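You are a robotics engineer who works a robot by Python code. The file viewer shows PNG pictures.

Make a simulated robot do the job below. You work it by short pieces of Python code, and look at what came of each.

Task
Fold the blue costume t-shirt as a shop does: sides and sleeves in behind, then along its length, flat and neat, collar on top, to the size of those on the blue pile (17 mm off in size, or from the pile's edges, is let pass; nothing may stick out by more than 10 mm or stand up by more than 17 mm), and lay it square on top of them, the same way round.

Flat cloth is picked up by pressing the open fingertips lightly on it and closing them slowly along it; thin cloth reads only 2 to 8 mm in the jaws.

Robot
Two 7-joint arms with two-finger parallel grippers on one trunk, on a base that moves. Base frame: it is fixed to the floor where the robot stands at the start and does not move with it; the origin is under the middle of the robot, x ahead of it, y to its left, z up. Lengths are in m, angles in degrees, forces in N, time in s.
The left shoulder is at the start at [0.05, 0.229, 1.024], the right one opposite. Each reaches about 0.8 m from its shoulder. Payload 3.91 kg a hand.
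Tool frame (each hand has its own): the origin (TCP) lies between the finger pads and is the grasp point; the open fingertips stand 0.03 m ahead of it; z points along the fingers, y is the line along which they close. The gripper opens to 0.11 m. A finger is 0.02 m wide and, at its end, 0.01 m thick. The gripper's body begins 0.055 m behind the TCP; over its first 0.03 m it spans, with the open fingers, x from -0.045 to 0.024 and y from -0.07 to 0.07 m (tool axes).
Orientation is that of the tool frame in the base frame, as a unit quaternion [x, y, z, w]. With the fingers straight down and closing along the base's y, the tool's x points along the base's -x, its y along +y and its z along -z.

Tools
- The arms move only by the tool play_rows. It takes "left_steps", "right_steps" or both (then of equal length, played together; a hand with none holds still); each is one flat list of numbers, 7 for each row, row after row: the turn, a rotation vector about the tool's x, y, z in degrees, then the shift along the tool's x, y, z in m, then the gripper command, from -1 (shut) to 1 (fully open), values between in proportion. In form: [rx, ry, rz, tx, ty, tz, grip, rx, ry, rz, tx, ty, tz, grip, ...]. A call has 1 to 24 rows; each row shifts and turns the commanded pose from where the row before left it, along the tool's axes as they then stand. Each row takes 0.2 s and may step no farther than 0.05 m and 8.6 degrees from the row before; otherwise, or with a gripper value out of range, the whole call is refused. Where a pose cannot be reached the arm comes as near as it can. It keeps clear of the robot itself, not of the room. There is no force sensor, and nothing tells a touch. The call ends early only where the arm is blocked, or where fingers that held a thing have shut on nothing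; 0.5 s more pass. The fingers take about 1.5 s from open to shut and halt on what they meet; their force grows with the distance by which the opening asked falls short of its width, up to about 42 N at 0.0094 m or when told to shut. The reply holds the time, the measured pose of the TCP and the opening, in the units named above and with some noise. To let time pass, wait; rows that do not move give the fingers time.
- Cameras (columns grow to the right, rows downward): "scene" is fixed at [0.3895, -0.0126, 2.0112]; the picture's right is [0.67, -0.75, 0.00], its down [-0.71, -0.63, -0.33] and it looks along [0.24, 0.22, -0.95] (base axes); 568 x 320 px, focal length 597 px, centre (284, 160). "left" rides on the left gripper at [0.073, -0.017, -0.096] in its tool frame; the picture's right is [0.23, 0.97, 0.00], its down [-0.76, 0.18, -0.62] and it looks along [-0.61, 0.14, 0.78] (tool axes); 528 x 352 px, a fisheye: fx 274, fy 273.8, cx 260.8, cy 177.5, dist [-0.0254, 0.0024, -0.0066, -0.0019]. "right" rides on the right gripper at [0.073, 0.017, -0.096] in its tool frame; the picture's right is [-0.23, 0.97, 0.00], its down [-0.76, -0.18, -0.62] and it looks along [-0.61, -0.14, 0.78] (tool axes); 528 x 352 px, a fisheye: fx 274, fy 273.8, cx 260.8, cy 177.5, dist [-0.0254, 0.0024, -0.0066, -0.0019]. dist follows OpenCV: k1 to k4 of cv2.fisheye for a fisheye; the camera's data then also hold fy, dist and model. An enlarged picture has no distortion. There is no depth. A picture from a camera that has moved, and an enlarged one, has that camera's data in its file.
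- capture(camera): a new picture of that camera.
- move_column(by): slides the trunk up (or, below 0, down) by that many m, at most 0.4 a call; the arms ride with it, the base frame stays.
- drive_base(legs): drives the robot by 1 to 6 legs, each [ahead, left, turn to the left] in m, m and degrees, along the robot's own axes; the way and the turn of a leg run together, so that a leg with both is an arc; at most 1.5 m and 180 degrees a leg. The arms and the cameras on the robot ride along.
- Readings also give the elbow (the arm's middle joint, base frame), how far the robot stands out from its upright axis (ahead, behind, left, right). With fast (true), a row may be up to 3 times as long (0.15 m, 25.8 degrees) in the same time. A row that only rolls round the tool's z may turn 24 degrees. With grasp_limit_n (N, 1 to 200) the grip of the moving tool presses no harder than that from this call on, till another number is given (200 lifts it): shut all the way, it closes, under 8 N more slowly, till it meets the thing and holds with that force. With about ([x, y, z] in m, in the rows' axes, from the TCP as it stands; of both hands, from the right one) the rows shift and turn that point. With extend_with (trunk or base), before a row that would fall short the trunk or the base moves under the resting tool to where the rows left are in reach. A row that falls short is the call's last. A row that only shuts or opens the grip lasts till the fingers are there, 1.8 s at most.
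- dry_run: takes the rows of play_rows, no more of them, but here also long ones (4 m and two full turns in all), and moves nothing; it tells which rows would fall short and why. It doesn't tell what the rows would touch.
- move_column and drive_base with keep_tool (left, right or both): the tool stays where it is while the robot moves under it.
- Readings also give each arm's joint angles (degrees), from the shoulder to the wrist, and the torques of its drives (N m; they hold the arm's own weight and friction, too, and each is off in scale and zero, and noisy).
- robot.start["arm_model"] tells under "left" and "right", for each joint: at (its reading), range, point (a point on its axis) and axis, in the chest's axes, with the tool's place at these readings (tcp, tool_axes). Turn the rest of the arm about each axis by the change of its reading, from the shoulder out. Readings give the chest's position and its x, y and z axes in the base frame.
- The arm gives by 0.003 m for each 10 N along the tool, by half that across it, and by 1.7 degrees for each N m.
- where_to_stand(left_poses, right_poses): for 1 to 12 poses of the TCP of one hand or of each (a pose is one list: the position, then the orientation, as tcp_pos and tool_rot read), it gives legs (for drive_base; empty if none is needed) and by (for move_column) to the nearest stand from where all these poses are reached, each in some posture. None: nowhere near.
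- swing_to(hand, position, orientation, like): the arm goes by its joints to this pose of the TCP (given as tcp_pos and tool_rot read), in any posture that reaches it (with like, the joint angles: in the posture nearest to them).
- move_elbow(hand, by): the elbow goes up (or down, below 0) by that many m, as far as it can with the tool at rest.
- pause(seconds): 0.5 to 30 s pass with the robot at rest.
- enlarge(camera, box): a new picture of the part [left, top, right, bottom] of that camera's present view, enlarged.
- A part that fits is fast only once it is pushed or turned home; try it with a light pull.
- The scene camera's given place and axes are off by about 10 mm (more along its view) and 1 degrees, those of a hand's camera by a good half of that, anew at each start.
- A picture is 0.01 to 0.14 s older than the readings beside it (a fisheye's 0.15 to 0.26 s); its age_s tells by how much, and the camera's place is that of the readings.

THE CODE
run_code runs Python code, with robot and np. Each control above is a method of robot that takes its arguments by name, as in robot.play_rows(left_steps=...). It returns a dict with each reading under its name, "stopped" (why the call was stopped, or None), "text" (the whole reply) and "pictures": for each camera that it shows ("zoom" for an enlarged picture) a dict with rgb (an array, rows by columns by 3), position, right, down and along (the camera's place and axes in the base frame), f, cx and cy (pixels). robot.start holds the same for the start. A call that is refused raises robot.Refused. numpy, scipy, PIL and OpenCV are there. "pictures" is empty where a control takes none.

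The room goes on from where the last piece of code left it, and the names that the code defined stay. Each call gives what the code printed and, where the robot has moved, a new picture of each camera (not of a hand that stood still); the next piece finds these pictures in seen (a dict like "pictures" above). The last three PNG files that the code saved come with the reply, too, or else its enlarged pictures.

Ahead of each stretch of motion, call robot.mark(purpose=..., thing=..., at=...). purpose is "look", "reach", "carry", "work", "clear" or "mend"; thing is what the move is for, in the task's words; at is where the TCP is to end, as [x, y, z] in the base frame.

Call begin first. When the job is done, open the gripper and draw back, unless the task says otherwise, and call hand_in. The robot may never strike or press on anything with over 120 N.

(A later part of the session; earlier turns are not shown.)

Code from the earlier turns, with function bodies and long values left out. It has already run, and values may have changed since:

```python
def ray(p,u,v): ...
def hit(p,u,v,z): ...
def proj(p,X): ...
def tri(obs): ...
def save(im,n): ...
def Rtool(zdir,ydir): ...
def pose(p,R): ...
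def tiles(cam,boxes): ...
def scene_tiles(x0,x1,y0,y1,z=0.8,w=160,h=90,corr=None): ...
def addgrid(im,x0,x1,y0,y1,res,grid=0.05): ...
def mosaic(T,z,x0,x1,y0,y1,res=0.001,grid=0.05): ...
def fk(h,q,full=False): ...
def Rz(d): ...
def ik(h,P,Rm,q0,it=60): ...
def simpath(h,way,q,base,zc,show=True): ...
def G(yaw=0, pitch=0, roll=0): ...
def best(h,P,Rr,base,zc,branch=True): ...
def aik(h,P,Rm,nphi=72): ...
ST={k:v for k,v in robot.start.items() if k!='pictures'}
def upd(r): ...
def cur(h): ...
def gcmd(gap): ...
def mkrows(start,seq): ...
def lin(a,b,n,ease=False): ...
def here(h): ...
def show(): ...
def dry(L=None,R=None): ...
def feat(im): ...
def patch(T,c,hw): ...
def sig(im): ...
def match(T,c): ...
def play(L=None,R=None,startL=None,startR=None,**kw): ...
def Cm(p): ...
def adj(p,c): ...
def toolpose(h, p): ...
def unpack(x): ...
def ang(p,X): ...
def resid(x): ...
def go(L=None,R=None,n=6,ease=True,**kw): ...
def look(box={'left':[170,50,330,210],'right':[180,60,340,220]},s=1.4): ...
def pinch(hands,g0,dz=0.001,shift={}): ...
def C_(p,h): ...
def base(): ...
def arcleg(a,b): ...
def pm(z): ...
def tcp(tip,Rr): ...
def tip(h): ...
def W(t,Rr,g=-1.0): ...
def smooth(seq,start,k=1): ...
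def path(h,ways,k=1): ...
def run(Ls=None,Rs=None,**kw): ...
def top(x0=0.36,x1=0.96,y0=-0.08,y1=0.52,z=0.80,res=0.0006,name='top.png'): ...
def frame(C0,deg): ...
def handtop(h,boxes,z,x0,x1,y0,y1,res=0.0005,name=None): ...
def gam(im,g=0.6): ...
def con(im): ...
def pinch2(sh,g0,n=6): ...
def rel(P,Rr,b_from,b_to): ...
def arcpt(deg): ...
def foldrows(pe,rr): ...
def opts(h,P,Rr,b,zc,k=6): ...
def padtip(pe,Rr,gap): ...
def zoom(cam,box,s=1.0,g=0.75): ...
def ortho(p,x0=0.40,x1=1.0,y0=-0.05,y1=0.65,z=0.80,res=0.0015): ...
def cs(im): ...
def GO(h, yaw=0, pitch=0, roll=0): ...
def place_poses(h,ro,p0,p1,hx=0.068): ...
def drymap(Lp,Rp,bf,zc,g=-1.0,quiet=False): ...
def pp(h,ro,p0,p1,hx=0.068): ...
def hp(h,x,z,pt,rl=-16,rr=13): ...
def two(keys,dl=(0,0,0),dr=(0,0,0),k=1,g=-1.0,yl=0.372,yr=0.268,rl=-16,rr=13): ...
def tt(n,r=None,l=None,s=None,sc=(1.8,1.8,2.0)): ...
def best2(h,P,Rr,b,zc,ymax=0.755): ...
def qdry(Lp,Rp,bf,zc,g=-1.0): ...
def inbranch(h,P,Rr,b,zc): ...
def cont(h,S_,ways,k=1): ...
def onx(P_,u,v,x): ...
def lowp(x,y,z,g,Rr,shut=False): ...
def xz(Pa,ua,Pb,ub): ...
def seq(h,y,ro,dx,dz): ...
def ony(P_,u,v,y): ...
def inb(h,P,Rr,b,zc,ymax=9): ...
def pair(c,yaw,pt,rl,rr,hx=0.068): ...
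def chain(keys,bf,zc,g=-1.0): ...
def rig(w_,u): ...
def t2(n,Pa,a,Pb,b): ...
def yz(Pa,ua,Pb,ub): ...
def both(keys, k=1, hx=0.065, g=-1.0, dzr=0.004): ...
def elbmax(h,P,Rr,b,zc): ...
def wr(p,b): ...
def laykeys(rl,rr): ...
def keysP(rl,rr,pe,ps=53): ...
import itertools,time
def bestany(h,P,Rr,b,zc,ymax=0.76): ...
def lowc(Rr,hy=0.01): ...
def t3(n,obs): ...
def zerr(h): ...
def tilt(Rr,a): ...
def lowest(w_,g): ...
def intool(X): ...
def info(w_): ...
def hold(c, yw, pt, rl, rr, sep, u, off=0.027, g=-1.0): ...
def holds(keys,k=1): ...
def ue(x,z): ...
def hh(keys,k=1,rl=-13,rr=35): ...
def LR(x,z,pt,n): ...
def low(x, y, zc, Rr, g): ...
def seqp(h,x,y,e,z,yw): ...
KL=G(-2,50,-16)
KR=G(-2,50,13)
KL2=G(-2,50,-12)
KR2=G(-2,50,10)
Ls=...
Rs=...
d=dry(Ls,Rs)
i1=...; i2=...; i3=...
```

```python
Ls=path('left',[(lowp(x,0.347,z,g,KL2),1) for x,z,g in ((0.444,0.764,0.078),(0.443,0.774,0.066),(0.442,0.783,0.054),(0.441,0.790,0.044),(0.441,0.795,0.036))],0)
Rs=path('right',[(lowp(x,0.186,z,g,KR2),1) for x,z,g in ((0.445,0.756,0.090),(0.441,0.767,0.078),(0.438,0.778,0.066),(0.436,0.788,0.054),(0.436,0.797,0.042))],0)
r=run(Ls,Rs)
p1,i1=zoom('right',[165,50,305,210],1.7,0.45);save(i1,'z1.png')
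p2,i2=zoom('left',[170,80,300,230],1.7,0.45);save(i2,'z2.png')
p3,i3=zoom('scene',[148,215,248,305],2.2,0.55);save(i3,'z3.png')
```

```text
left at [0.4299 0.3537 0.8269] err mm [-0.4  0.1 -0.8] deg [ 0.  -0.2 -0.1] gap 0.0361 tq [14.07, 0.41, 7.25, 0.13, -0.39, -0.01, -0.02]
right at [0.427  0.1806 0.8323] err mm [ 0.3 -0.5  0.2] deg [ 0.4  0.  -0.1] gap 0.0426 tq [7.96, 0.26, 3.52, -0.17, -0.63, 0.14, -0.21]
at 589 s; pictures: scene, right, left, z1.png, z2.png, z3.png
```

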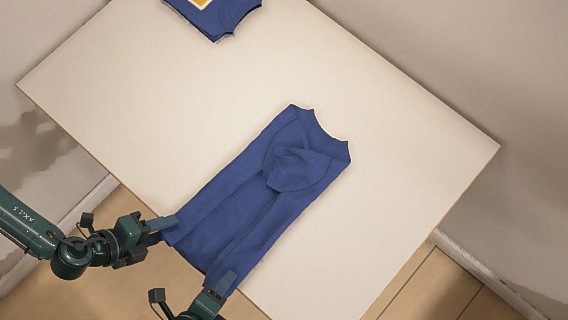

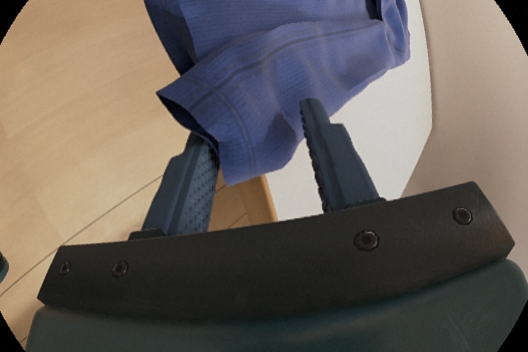

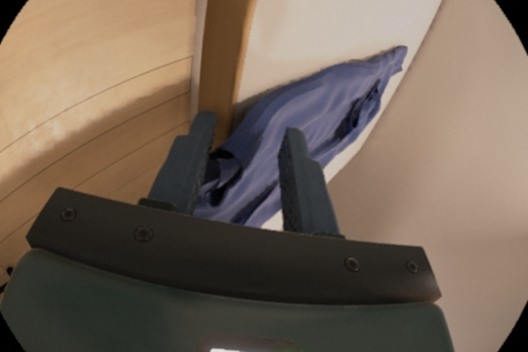

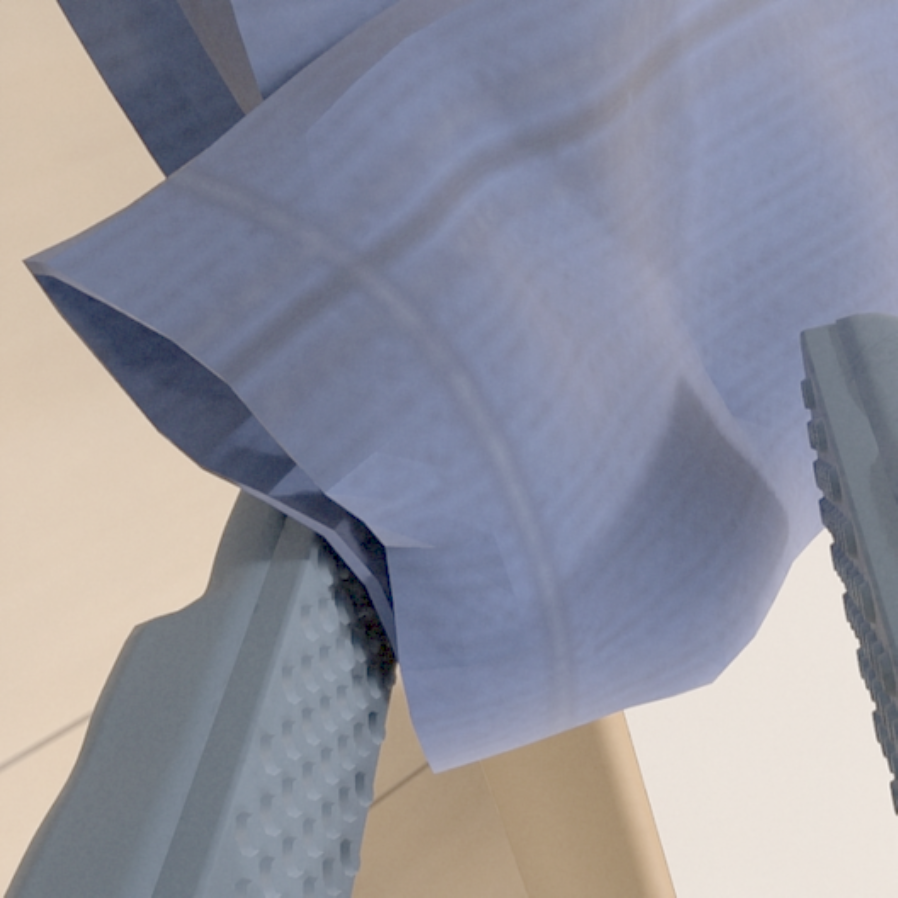

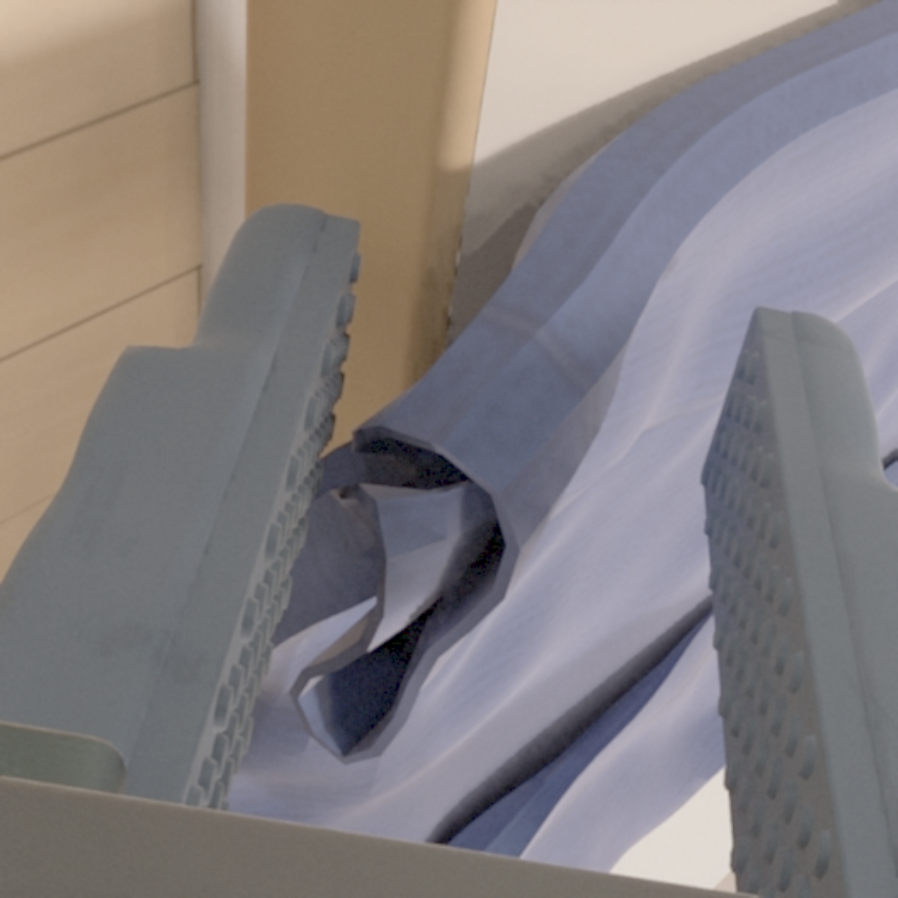

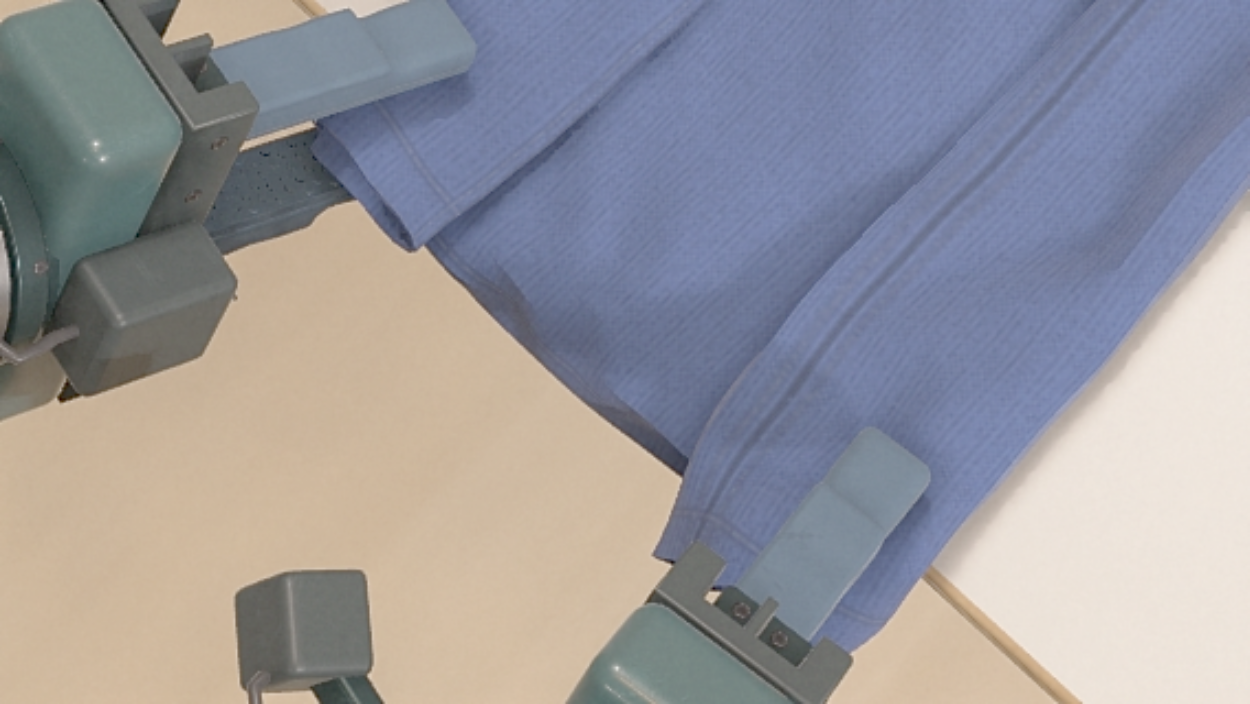

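```python
Ls=path('left',[(lowp(0.440,0.344,0.799,0.014,KL2),3),(lowp(0.440,0.344,0.802,0.004,KL2,True),1),(lowp(0.440,0.344,0.802,0.004,KL2,True),1)],0)
Rs=path('right',[(lowp(0.435,0.186,0.803,0.014,KR2),3),(lowp(0.434,0.186,0.807,0.004,KR2,True),1),(lowp(0.434,0.186,0.807,0.004,KR2,True),1)],0)
robot.mark(purpose='reach',thing='blue costume t-shirt (hem corners)',at=[0.419,0.351,0.822])
r=run(Ls,Rs)
p1,i1=zoom('right',[165,30,325,200],1.7,0.45);save(i1,'z1.png')
p2,i2=zoom('left',[170,70,320,230],1.7,0.45);save(i2,'z2.png')
T=top(0.36,0.92,0.06,0.48,0.80,0.0005)
```

```text
left at [0.4184 0.351  0.8221] err mm [-0.6  0.  -0.3] deg [ 0.  -0.2  0. ] gap 0.0049 tq [13.25, 0.56, 6.66, 0.29, -0.3, 0.0, -0.04]
right at [0.4129 0.1815 0.8278] err mm [ 0.4 -0.   0.3] deg [ 0.3 -0.1 -0.1] gap 0.0049 tq [7.05, 0.21, 3.31, -0.46, -0.76, 0.05, -0.16]
at 590 s; pictures: scene, right, left, z1.png, z2.png, top.png
```

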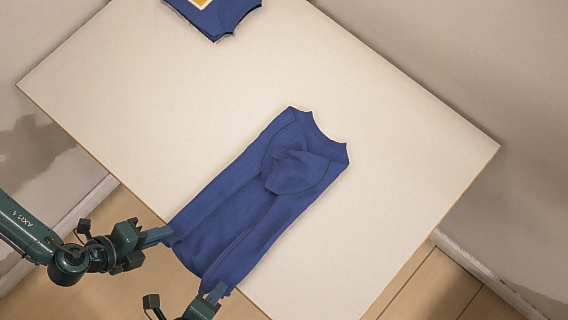

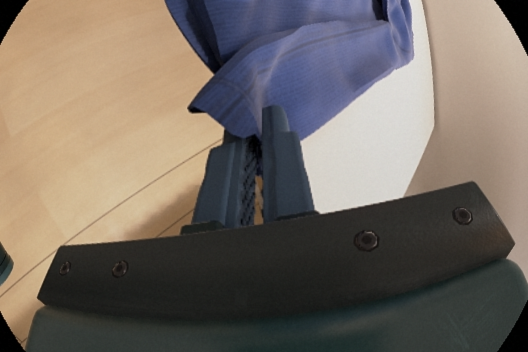

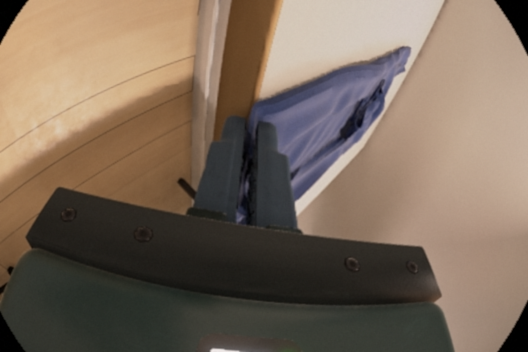

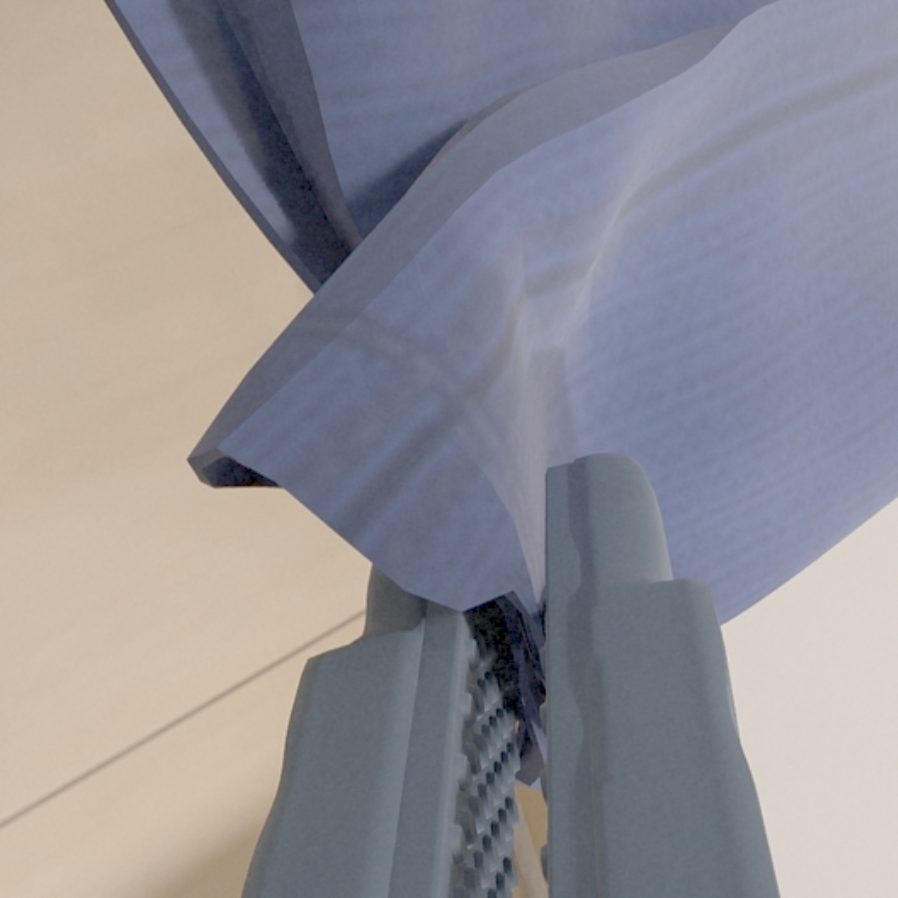

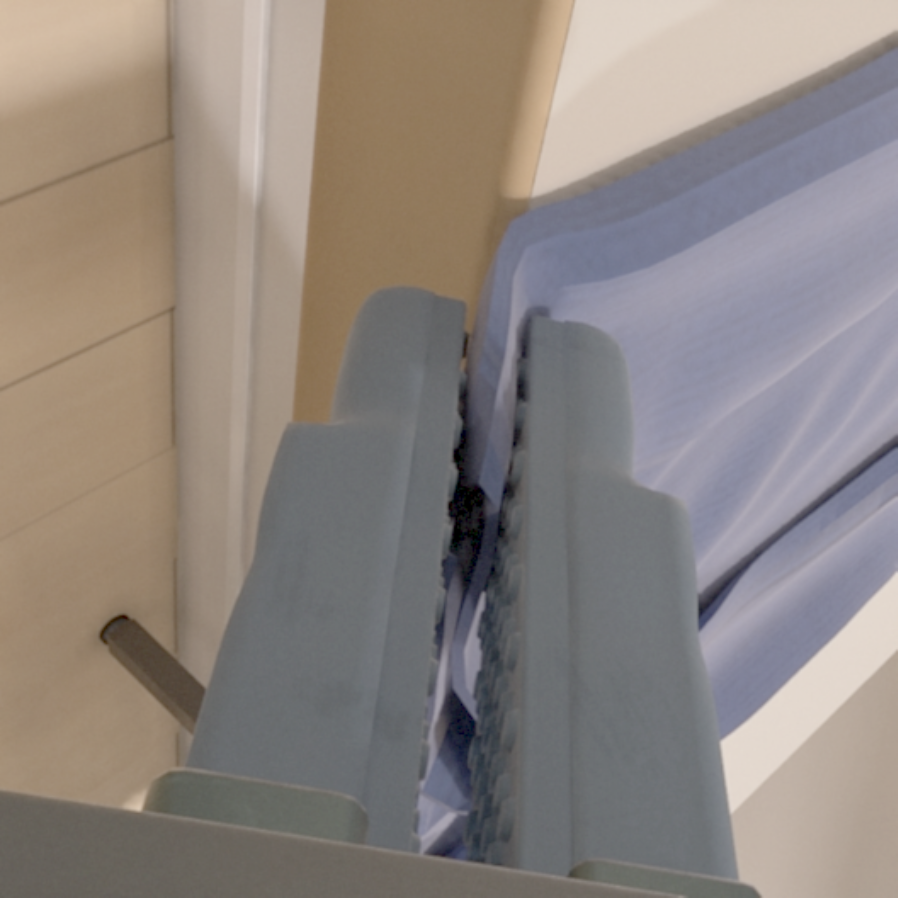

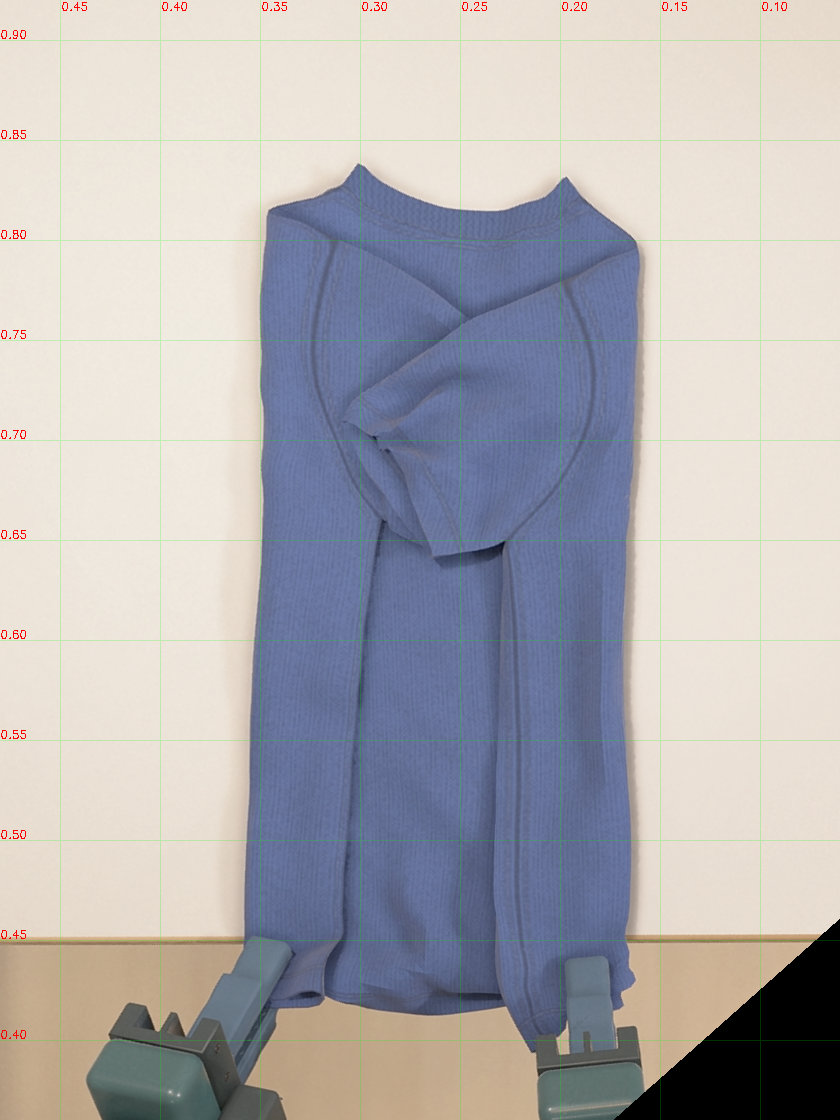

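```python
for bx,zc in itertools.product((0.22,0.25,0.28),(1.03,1.09,1.14,1.2)):
    row=[]
    for h,y,ro in (('left',0.336,-12),('right',0.18,10)):
        s=[]
        for x,z,pt in ((0.607,0.975,10),(0.70,0.94,-15),(0.766,0.821,-18),(0.766,0.821,-26),(0.766,0.821,-34)):
            Rr=G(-2,pt,ro);s.append(inb(h,tcp([x,y,z],Rr),Rr,(bx,0.258,0),zc)[0])
        row.append(s)
    print(bx,zc,row)
```

```text
0.22 1.03 [[28, 26, 27, 15, -99], [28, 28, 27, 16, -99]]
0.22 1.09 [[23, 31, 30, -50, -99], [23, 33, 30, -50, -99]]
0.22 1.14 [[20, 35, 31, -99, -99], [20, 35, 32, -99, -99]]
0.22 1.2 [[19, 37, 27, -99, -99], [19, 37, 28, -99, -99]]
0.25 1.03 [[22, 27, 30, 22, 10], [22, 29, 31, 24, 12]]
0.25 1.09 [[17, 33, 33, 26, -50], [17, 33, 33, 27, 15]]
0.25 1.14 [[14, 36, 36, 28, -99], [14, 36, 37, 28, -99]]
0.25 1.2 [[13, 40, 35, 26, -99], [13, 39, 36, 27, -99]]
0.28 1.03 [[17, 30, 32, 25, 17], [17, 32, 32, 28, 19]]
0.28 1.09 [[11, 35, 36, 30, 21], [11, 36, 37, 30, 23]]
0.28 1.14 [[8, 38, 38, 32, 23], [9, 37, 38, 32, 24]]
0.28 1.2 [[7, 40, 41, 33, 23], [8, 40, 41, 34, 24]]
at 590 s; pictures: none, as the robot has not moved
```

```python
def hem2(keys,k=1):
    # keys: x of the left tip, z, pitch, rows ; y follows the strip's axis
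    Lw=[];Rw=[]
    for x,z,pt,n in keys:
        u=(x-0.441)/0.325
        Lw.append((W([x,0.344-0.0085*u,z],G(-2,pt,-12)),n));Rw.append((W([x-0.005,0.186-0.0055*u,z+0.0045],G(-2,pt,10)),n))
    return path('left',Lw,k),path('right',Rw,k)
Ls,Rs=hem2([(0.452,0.834,42,2),(0.483,0.877,30,2),(0.523,0.922,20,2),(0.565,0.958,13,2),(0.610,0.974,8,3)])
d=dry(Ls,Rs)
if 'every row' in d['text']:
    robot.mark(purpose='work',thing='blue costume t-shirt (fold along its length)',at=[0.606,0.346,1.003])
    r=run(Ls,Rs)
    if not r['stopped'] and min(ST['left_finger_gap'],ST['right_finger_gap'])>0.002:
        r=upd(robot.move_column(by=0.10,keep_tool='both'));CMD={}
        r=upd(robot.drive_base(legs=[[0.315,0,0]],keep_tool='both'))
    show();print(tip('left'),tip('right'))
    T=top(0.42,0.92,0.04,0.48,0.80,0.0005)
    look({'left':[170,0,450,230],'right':[180,0,460,220]},1.4)
```

```text
left hand would fall short: row 11 (row 11: the arm is stretched; short by 0.007 m and 1.0 degrees; the last pose is in reach with the trunk moved by 0.05 m; with extend_with the robot looks for a place from which the rows are in reach)
right hand would fall short: row 11 (row 11: the arm is stretched; short by 0.004 m and 0.0 degrees; the last pose is in reach with the trunk moved by 0.05 m; with extend_with the robot looks for a place from which the rows are in reach)
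at 590 s; pictures: scene
```

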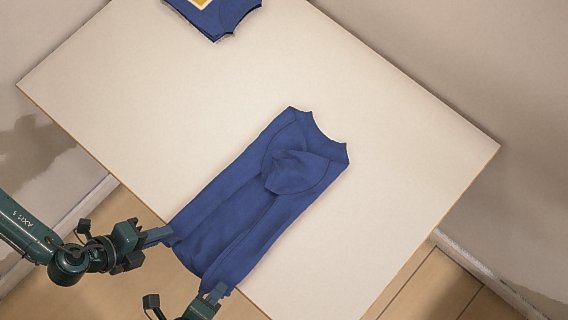

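```python
Ls,Rs=hem2([(0.452,0.834,42,2),(0.483,0.877,30,2),(0.523,0.922,20,2),(0.565,0.958,15,2),(0.603,0.972,14,3)])
d=dry(Ls,Rs)
if 'every row' in d['text']:
    robot.mark(purpose='work',thing='blue costume t-shirt (fold along its length)',at=[0.596,0.346,1.0])
    r=run(Ls,Rs)
    if not r['stopped'] and min(ST['left_finger_gap'],ST['right_finger_gap'])>0.002:
        r=upd(robot.move_column(by=0.10,keep_tool='both'));CMD={}
        r=upd(robot.drive_base(legs=[[0.315,0,0]],keep_tool='both'))
    show();print(tip('left'),tip('right'))
    T=top(0.42,0.92,0.04,0.48,0.80,0.0005)
    look({'left':[170,0,450,230],'right':[180,0,460,220]},1.4)
```

```text
every row is in reach
left at [0.5965 0.3461 1.0003] err mm [ 0.4 -0.1 -0.2] deg [ 0.  -0.2  0.3] gap 0.0049 tq [20.13, 1.33, 4.84, -0.77, 0.09, 0.49, -0.05]
right at [0.5918 0.1779 1.0047] err mm [ 1.1 -0.4 -0.5] deg [ 0.1 -0.1  0.1] gap 0.0046 tq [11.11, 1.33, 2.19, -1.59, 0.08, -0.3, -0.19]
left [0.5974, 0.349, 1.0001] [0.717, 0.679, 0.011, 0.157] gap 0.0049 q [113.9, 42.5, -102.8, 135.0, 91.1, -68.3, -0.4] tq [11.72, 0.08, 6.06, -1.23, -0.05, 0.25, -0.04] elb [0.5292, 0.6851, 1.2248]
right [0.5937, 0.1803, 1.005] [0.702, 0.696, 0.149, 0.029] gap 0.0046 q [118.7, 38.4, -105.6, 135.0, -87.7, 68.0, 7.1] tq [5.81, -1.16, 2.69, -1.66, -0.07, -0.17, -0.2] elb [0.536, -0.1451, 1.2491]
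base [0.2607, 0.2601, 0.1] chest [0.2582, 0.2596, 1.1313] out [0.38, 0.3, 0.49, 0.47] t 601.9
[0.60427009 0.34269337 0.97158635] [0.60118496 0.18529945 0.97638216]
at 602 s; pictures: scene, right, left, top.png, look.png
```

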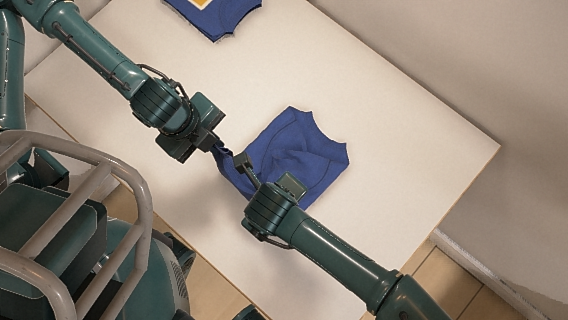

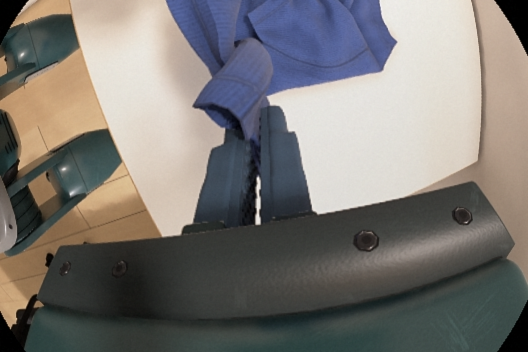

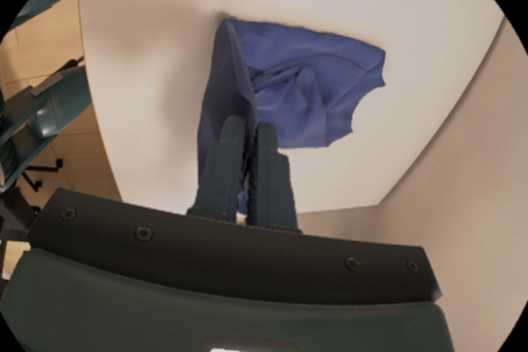

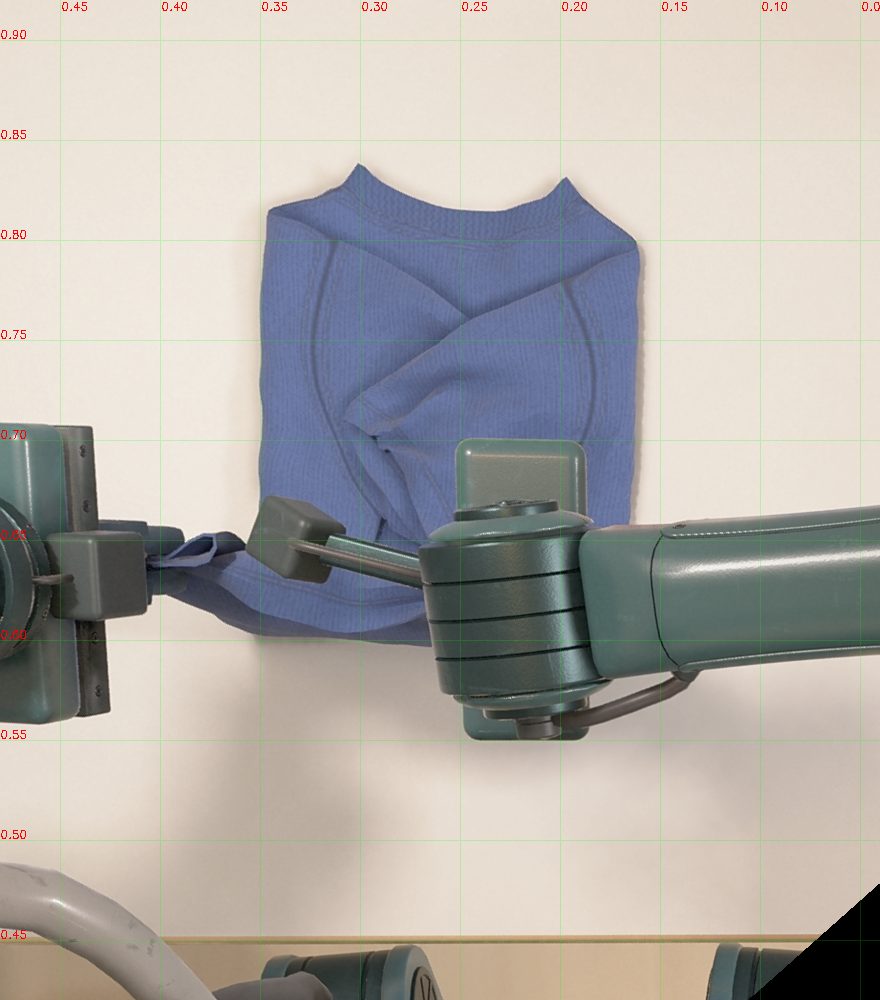

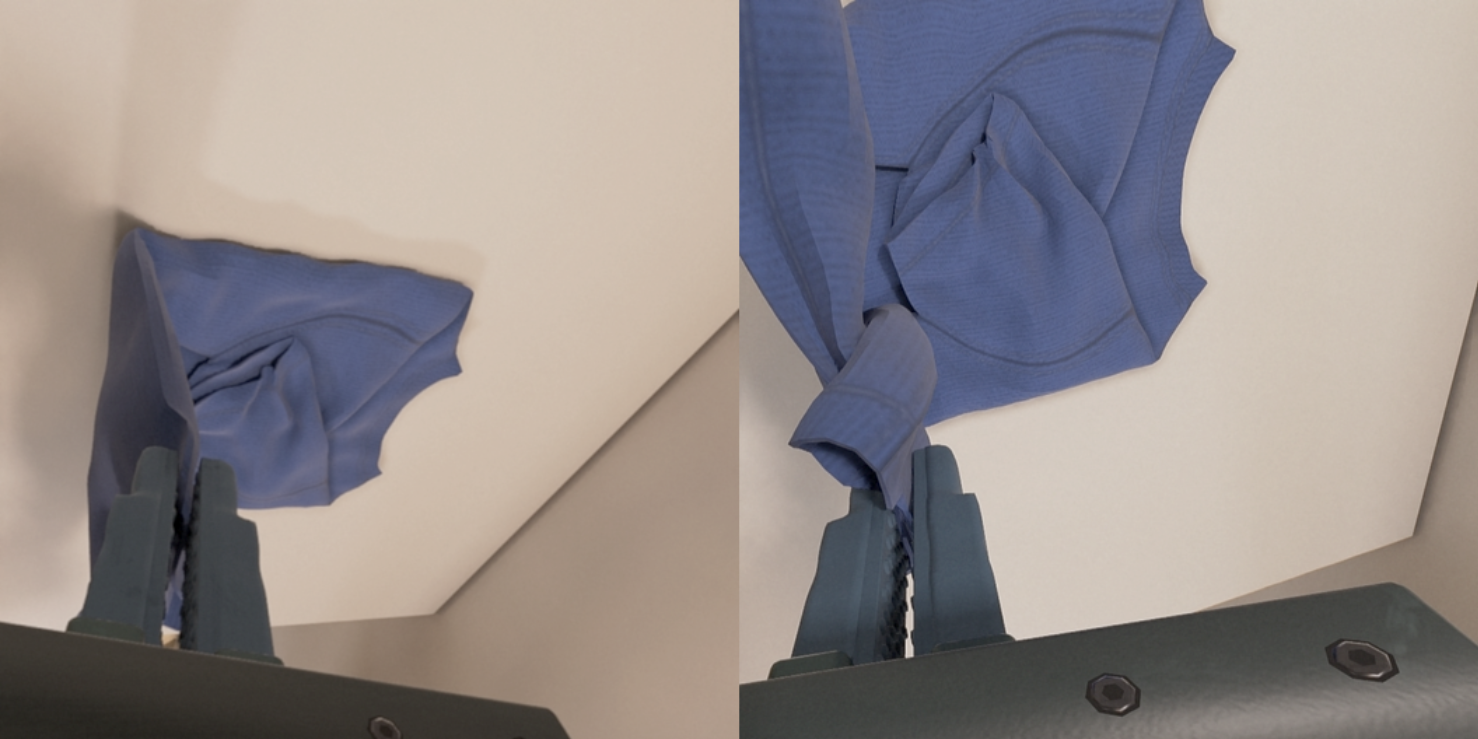

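```python
Ls,Rs=hem2([(0.660,0.963,-2,3),(0.705,0.938,-15,3),(0.738,0.902,-23,3),(0.757,0.868,-27,2),(0.765,0.842,-29,2)])
d=dry(Ls,Rs)
if 'every row' in d['text']:
    robot.mark(purpose='work',thing='blue costume t-shirt (fold along its length)',at=[0.784,0.341,0.848])
    r=run(Ls,Rs);show()
    T=top(0.52,0.92,0.04,0.48,0.805,0.00045)
    look({'left':[20,0,330,230],'right':[40,0,340,220]},1.4)
```

```text
every row is in reach
left at [0.7787 0.3414 0.8676] err mm [-0.7  0.1 -0.1] deg [0.  0.  0.1] gap 0.0049 tq [20.62, 0.88, 4.83, -0.41, 0.33, -0.31, 0.05]
right at [0.774  0.1742 0.8716] err mm [-0.1 -0.6 -0.7] deg [ 0.1 -0.3 -0.2] gap 0.0046 tq [11.13, 0.51, 2.36, -0.37, 0.64, 0.16, -0.14]
left [0.7787, 0.3414, 0.8676] [0.674, 0.688, -0.246, -0.109] gap 0.0049 q [85.1, 9.0, -104.5, 42.6, 123.2, -95.0, -57.9] tq [20.62, 0.88, 4.83, -0.41, 0.33, -0.31, 0.05] elb [0.615, 0.5199, 1.099]
right [0.774, 0.1742, 0.8716] [0.71, 0.654, -0.11, -0.237] gap 0.0046 q [86.5, 12.9, -105.0, 49.1, -56.7, 92.6, -52.0] tq [11.13, 0.51, 2.36, -0.37, 0.64, 0.16, -0.14] elb [0.6148, -0.0179, 1.1069]
base [0.2608, 0.2602, 0.1] chest [0.2584, 0.2596, 1.1307] out [0.67, 0.3, 0.33, 0.35] t 604.9
at 605 s; pictures: scene, right, left, top.png, look.png
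```

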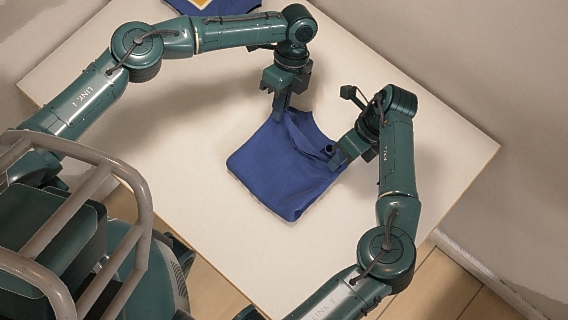

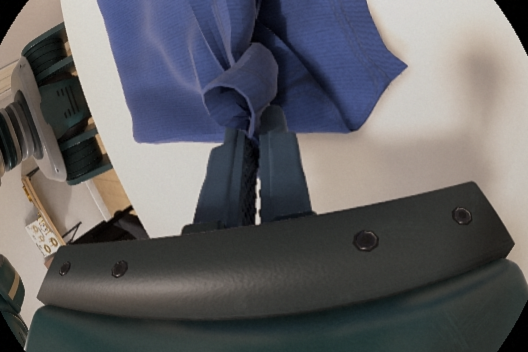

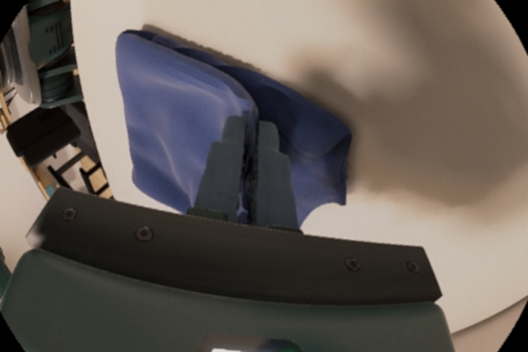

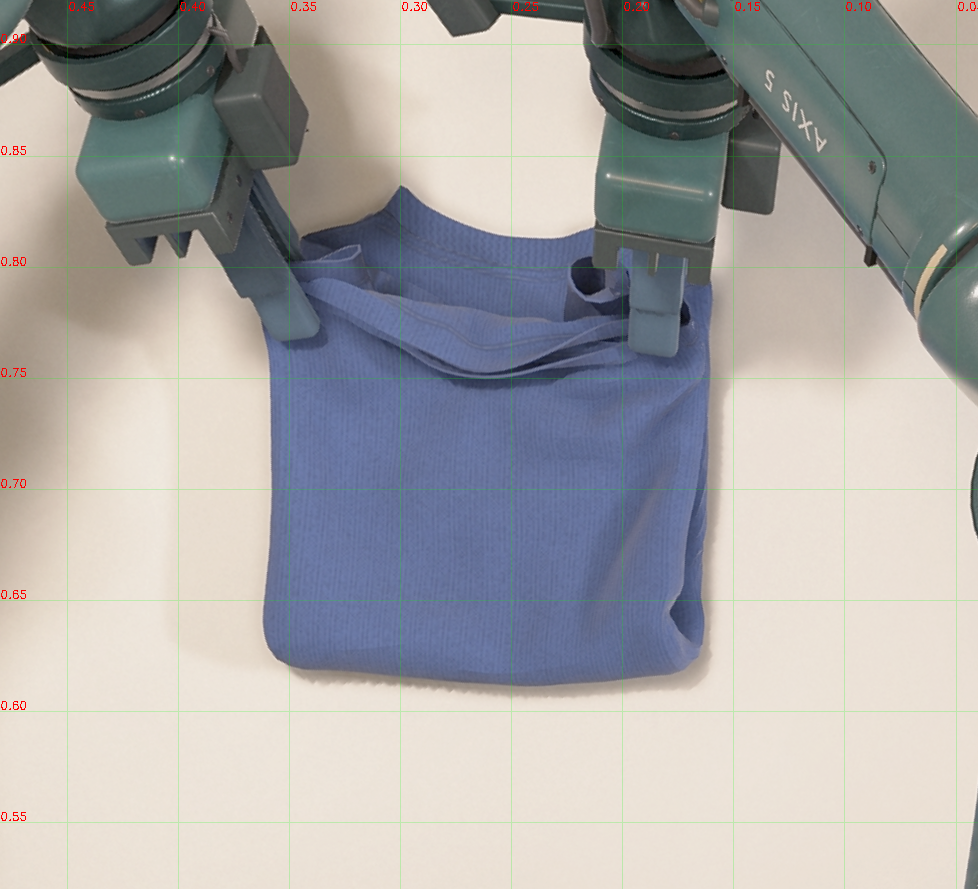

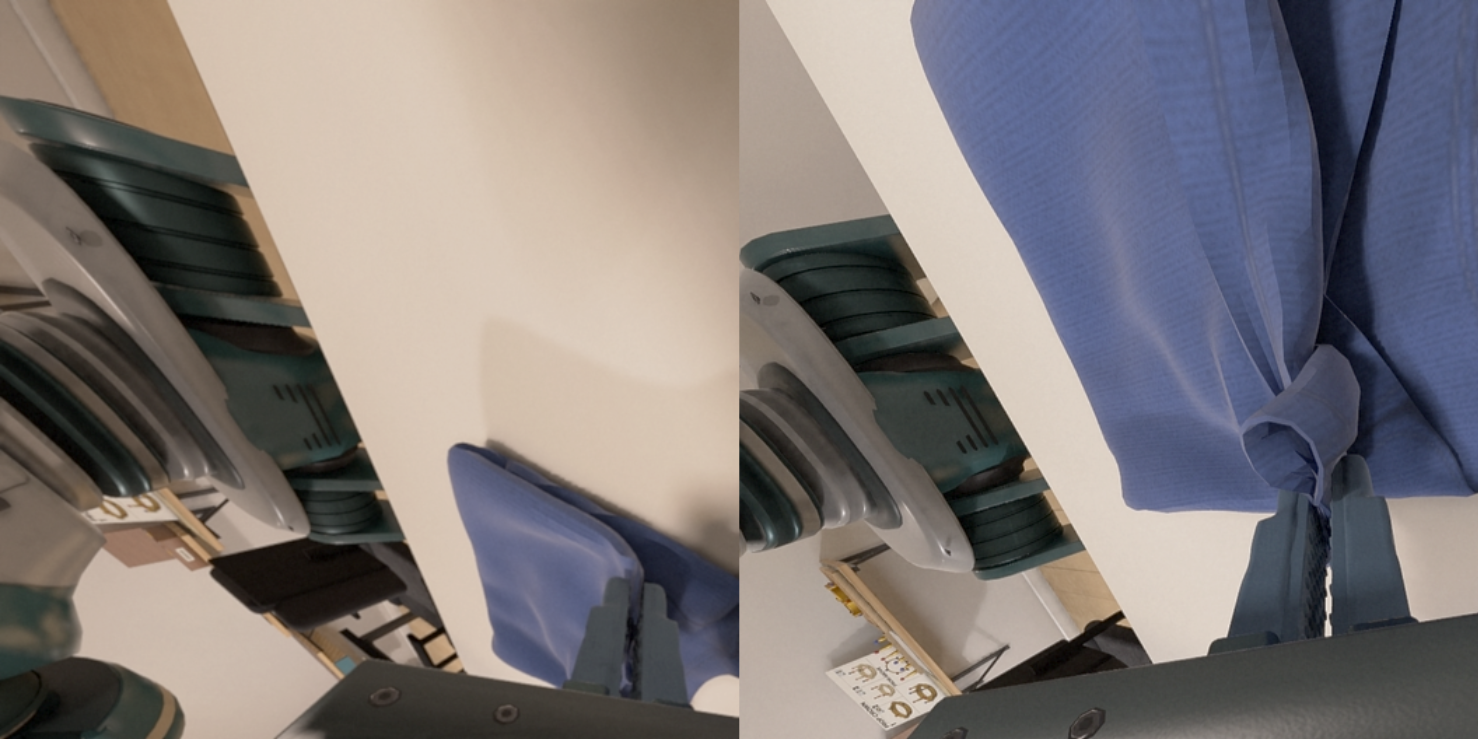

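```python
Ls=path('left',[(W([0.776,0.3355,0.821],G(-2,-32,-12)),4)],0)
Rs=path('right',[(W([0.769,0.175,0.824],G(-2,-32,10)),4)],0)
d=dry(Ls,Rs)
if 'every row' in d['text']:
    r=run(Ls,Rs)
    T=top(0.56,0.90,0.07,0.44,0.81,0.0004)
    look({'left':[90,10,370,230],'right':[80,0,380,200]},1.4)
```

```text
every row is in reach
left at [0.7916 0.3414 0.8453] err mm [-0.2  0.2 -0.6] deg [-0.2  0.   0.1] gap 0.0049 tq [20.93, 0.37, 2.28, -0.51, 0.29, -0.42, 0.03]
right at [0.784  0.1692 0.8488] err mm [-0.5 -0.  -0.3] deg [-0.   0.2 -0.1] gap 0.0046 tq [10.56, 0.15, 1.15, -0.76, 0.38, 0.17, -0.14]
at 606 s; pictures: scene, right, left, top.png, look.png
```

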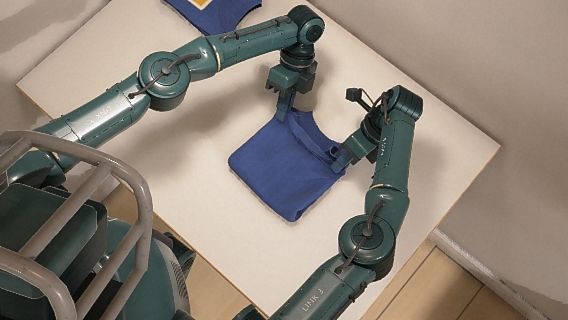

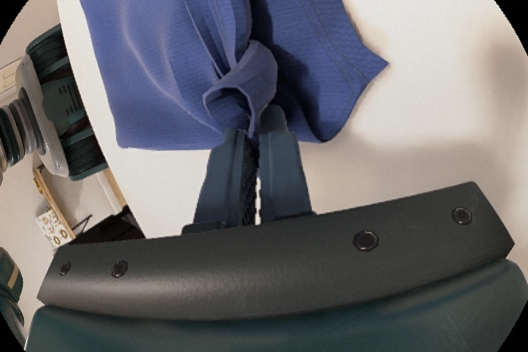

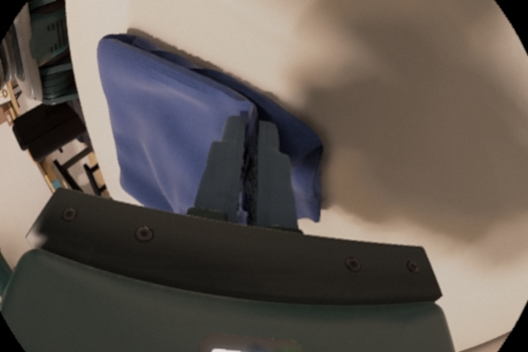

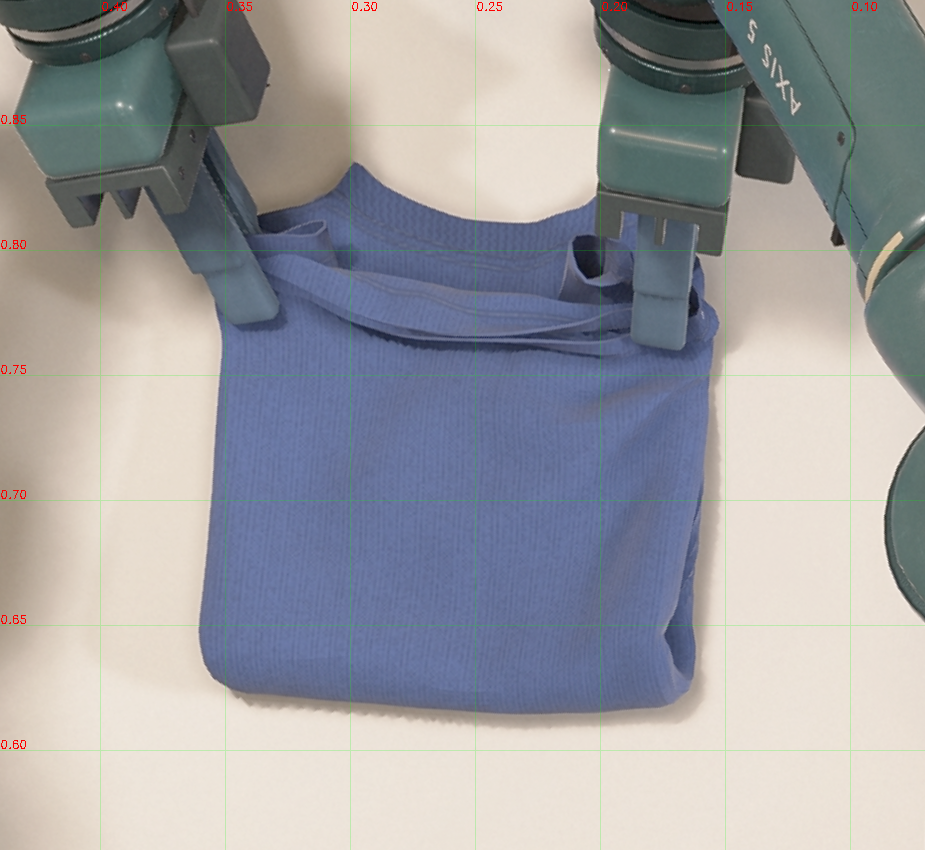

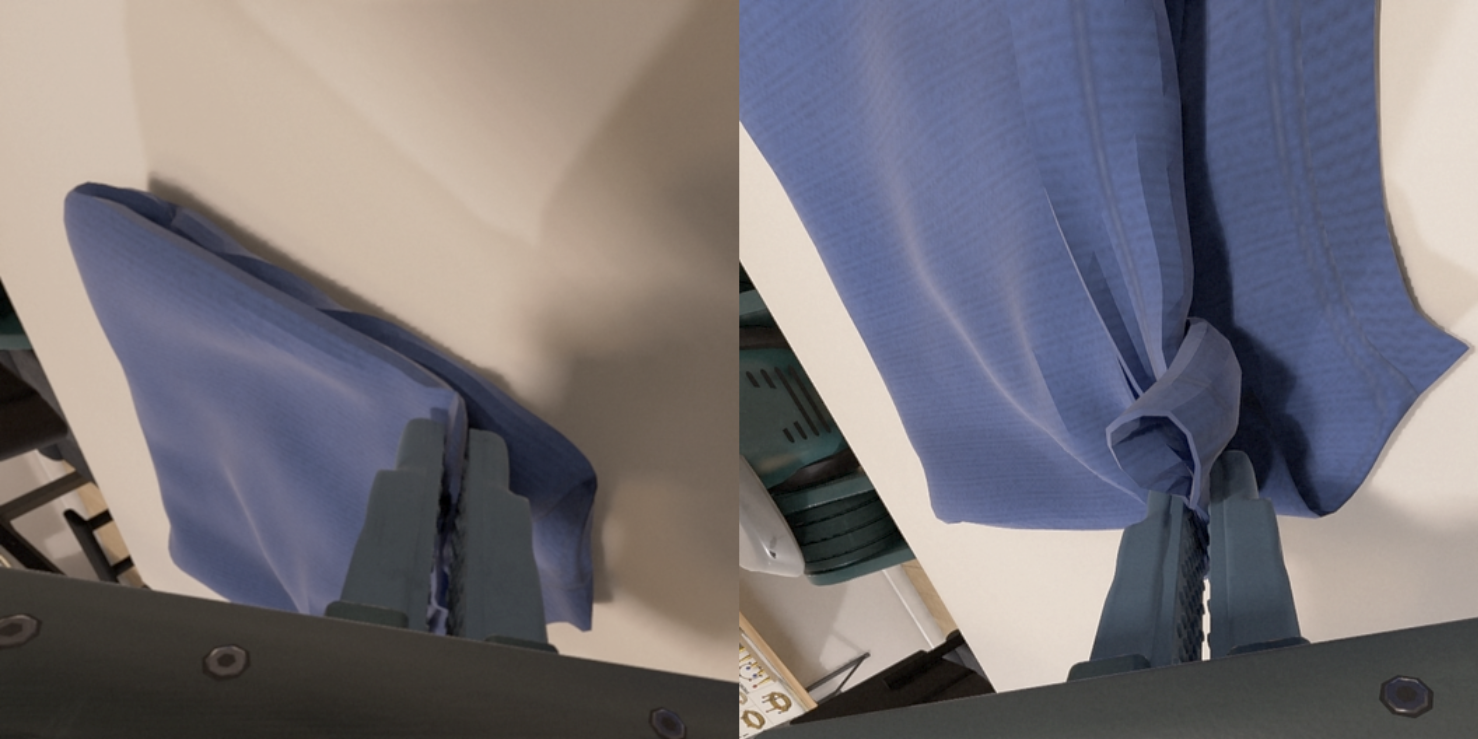

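```python
g16=gcmd(0.016);AL=G(-2,-32,-12);AR=G(-2,-32,10)
Ls=path('left',[(W([0.776,0.335,0.821],AL),1),(W([0.778,0.335,0.823],AL,g16),2),(W([0.792,0.337,0.833],G(-2,-30,-12),g16),2),(W([0.806,0.339,0.852],G(-2,-24,-12),g16),2),(W([0.805,0.345,0.88],G(-2,-12,-14),g16),2)],0)
Rs=path('right',[(W([0.769,0.180,0.824],AR),1),(W([0.771,0.180,0.826],AR,g16),2),(W([0.785,0.178,0.836],G(-2,-30,10),g16),2),(W([0.799,0.175,0.855],G(-2,-24,10),g16),2),(W([0.798,0.168,0.883],G(-2,-12,12),g16),2)],0)
d=dry(Ls,Rs)
if 'every row' in d['text']:
    robot.mark(purpose='clear',thing='blue costume t-shirt (let go of the hem)',at=[0.81,0.352,0.908])
    r=run(Ls,Rs)
    T=top(0.56,0.90,0.07,0.44,0.81,0.0004)
    p1,i1=zoom('right',[60,0,330,200],1.7,0.55);save(i1,'z1.png')
    p2,i2=zoom('left',[30,10,300,230],1.7,0.55);save(i2,'z2.png')
```

```text
left hand would fall short: row 5 (row 5: the arm is stretched; short by 0.008 m and 1.0 degrees; another posture of the arm reaches the last pose; with extend_with the robot looks for a place from which the rows are in reach)
at 606 s; pictures: scene
```

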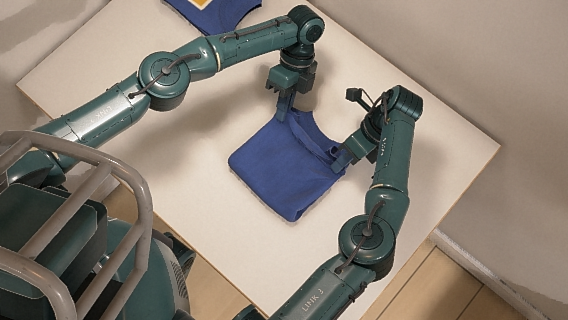

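```python
Ls=path('left',[(W([0.776,0.335,0.821],AL),1),(W([0.778,0.335,0.823],G(-2,-31,-12),g16),2),(W([0.792,0.337,0.833],G(-2,-26,-12),g16),2),(W([0.806,0.339,0.852],G(-2,-19,-12),g16),2),(W([0.805,0.345,0.88],G(-2,-9,-14),g16),2)],0)
Rs=path('right',[(W([0.769,0.180,0.824],AR),1),(W([0.771,0.180,0.826],G(-2,-31,10),g16),2),(W([0.785,0.178,0.836],G(-2,-26,10),g16),2),(W([0.799,0.175,0.855],G(-2,-19,10),g16),2),(W([0.798,0.168,0.883],G(-2,-9,12),g16),2)],0)
d=dry(Ls,Rs)
if 'every row' in d['text']:
    robot.mark(purpose='clear',thing='blue costume t-shirt (let go of the hem)',at=[0.81,0.352,0.908])
    r=run(Ls,Rs)
    T=top(0.56,0.90,0.07,0.44,0.81,0.0004)
    p1,i1=zoom('right',[60,0,330,200],1.7,0.55);save(i1,'z1.png')
    p2,i2=zoom('left',[30,10,300,230],1.7,0.55);save(i2,'z2.png')
```

```text
every row is in reach
left at [0.809  0.3512 0.9087] err mm [-0.8 -0.9 -0.1] deg [ 0.1 -0.  -0. ] gap 0.016 tq [19.99, 0.9, 6.54, -0.63, 0.23, 0.09, 0.02]
right at [0.8021 0.1623 0.9114] err mm [-0.3  0.7 -0.6] deg [-0.2  0.4  0.2] gap 0.0156 tq [10.46, 0.08, 3.42, -0.78, 0.4, -0.16, -0.08]
at 610 s; pictures: scene, right, left, top.png, z1.png, z2.png
```

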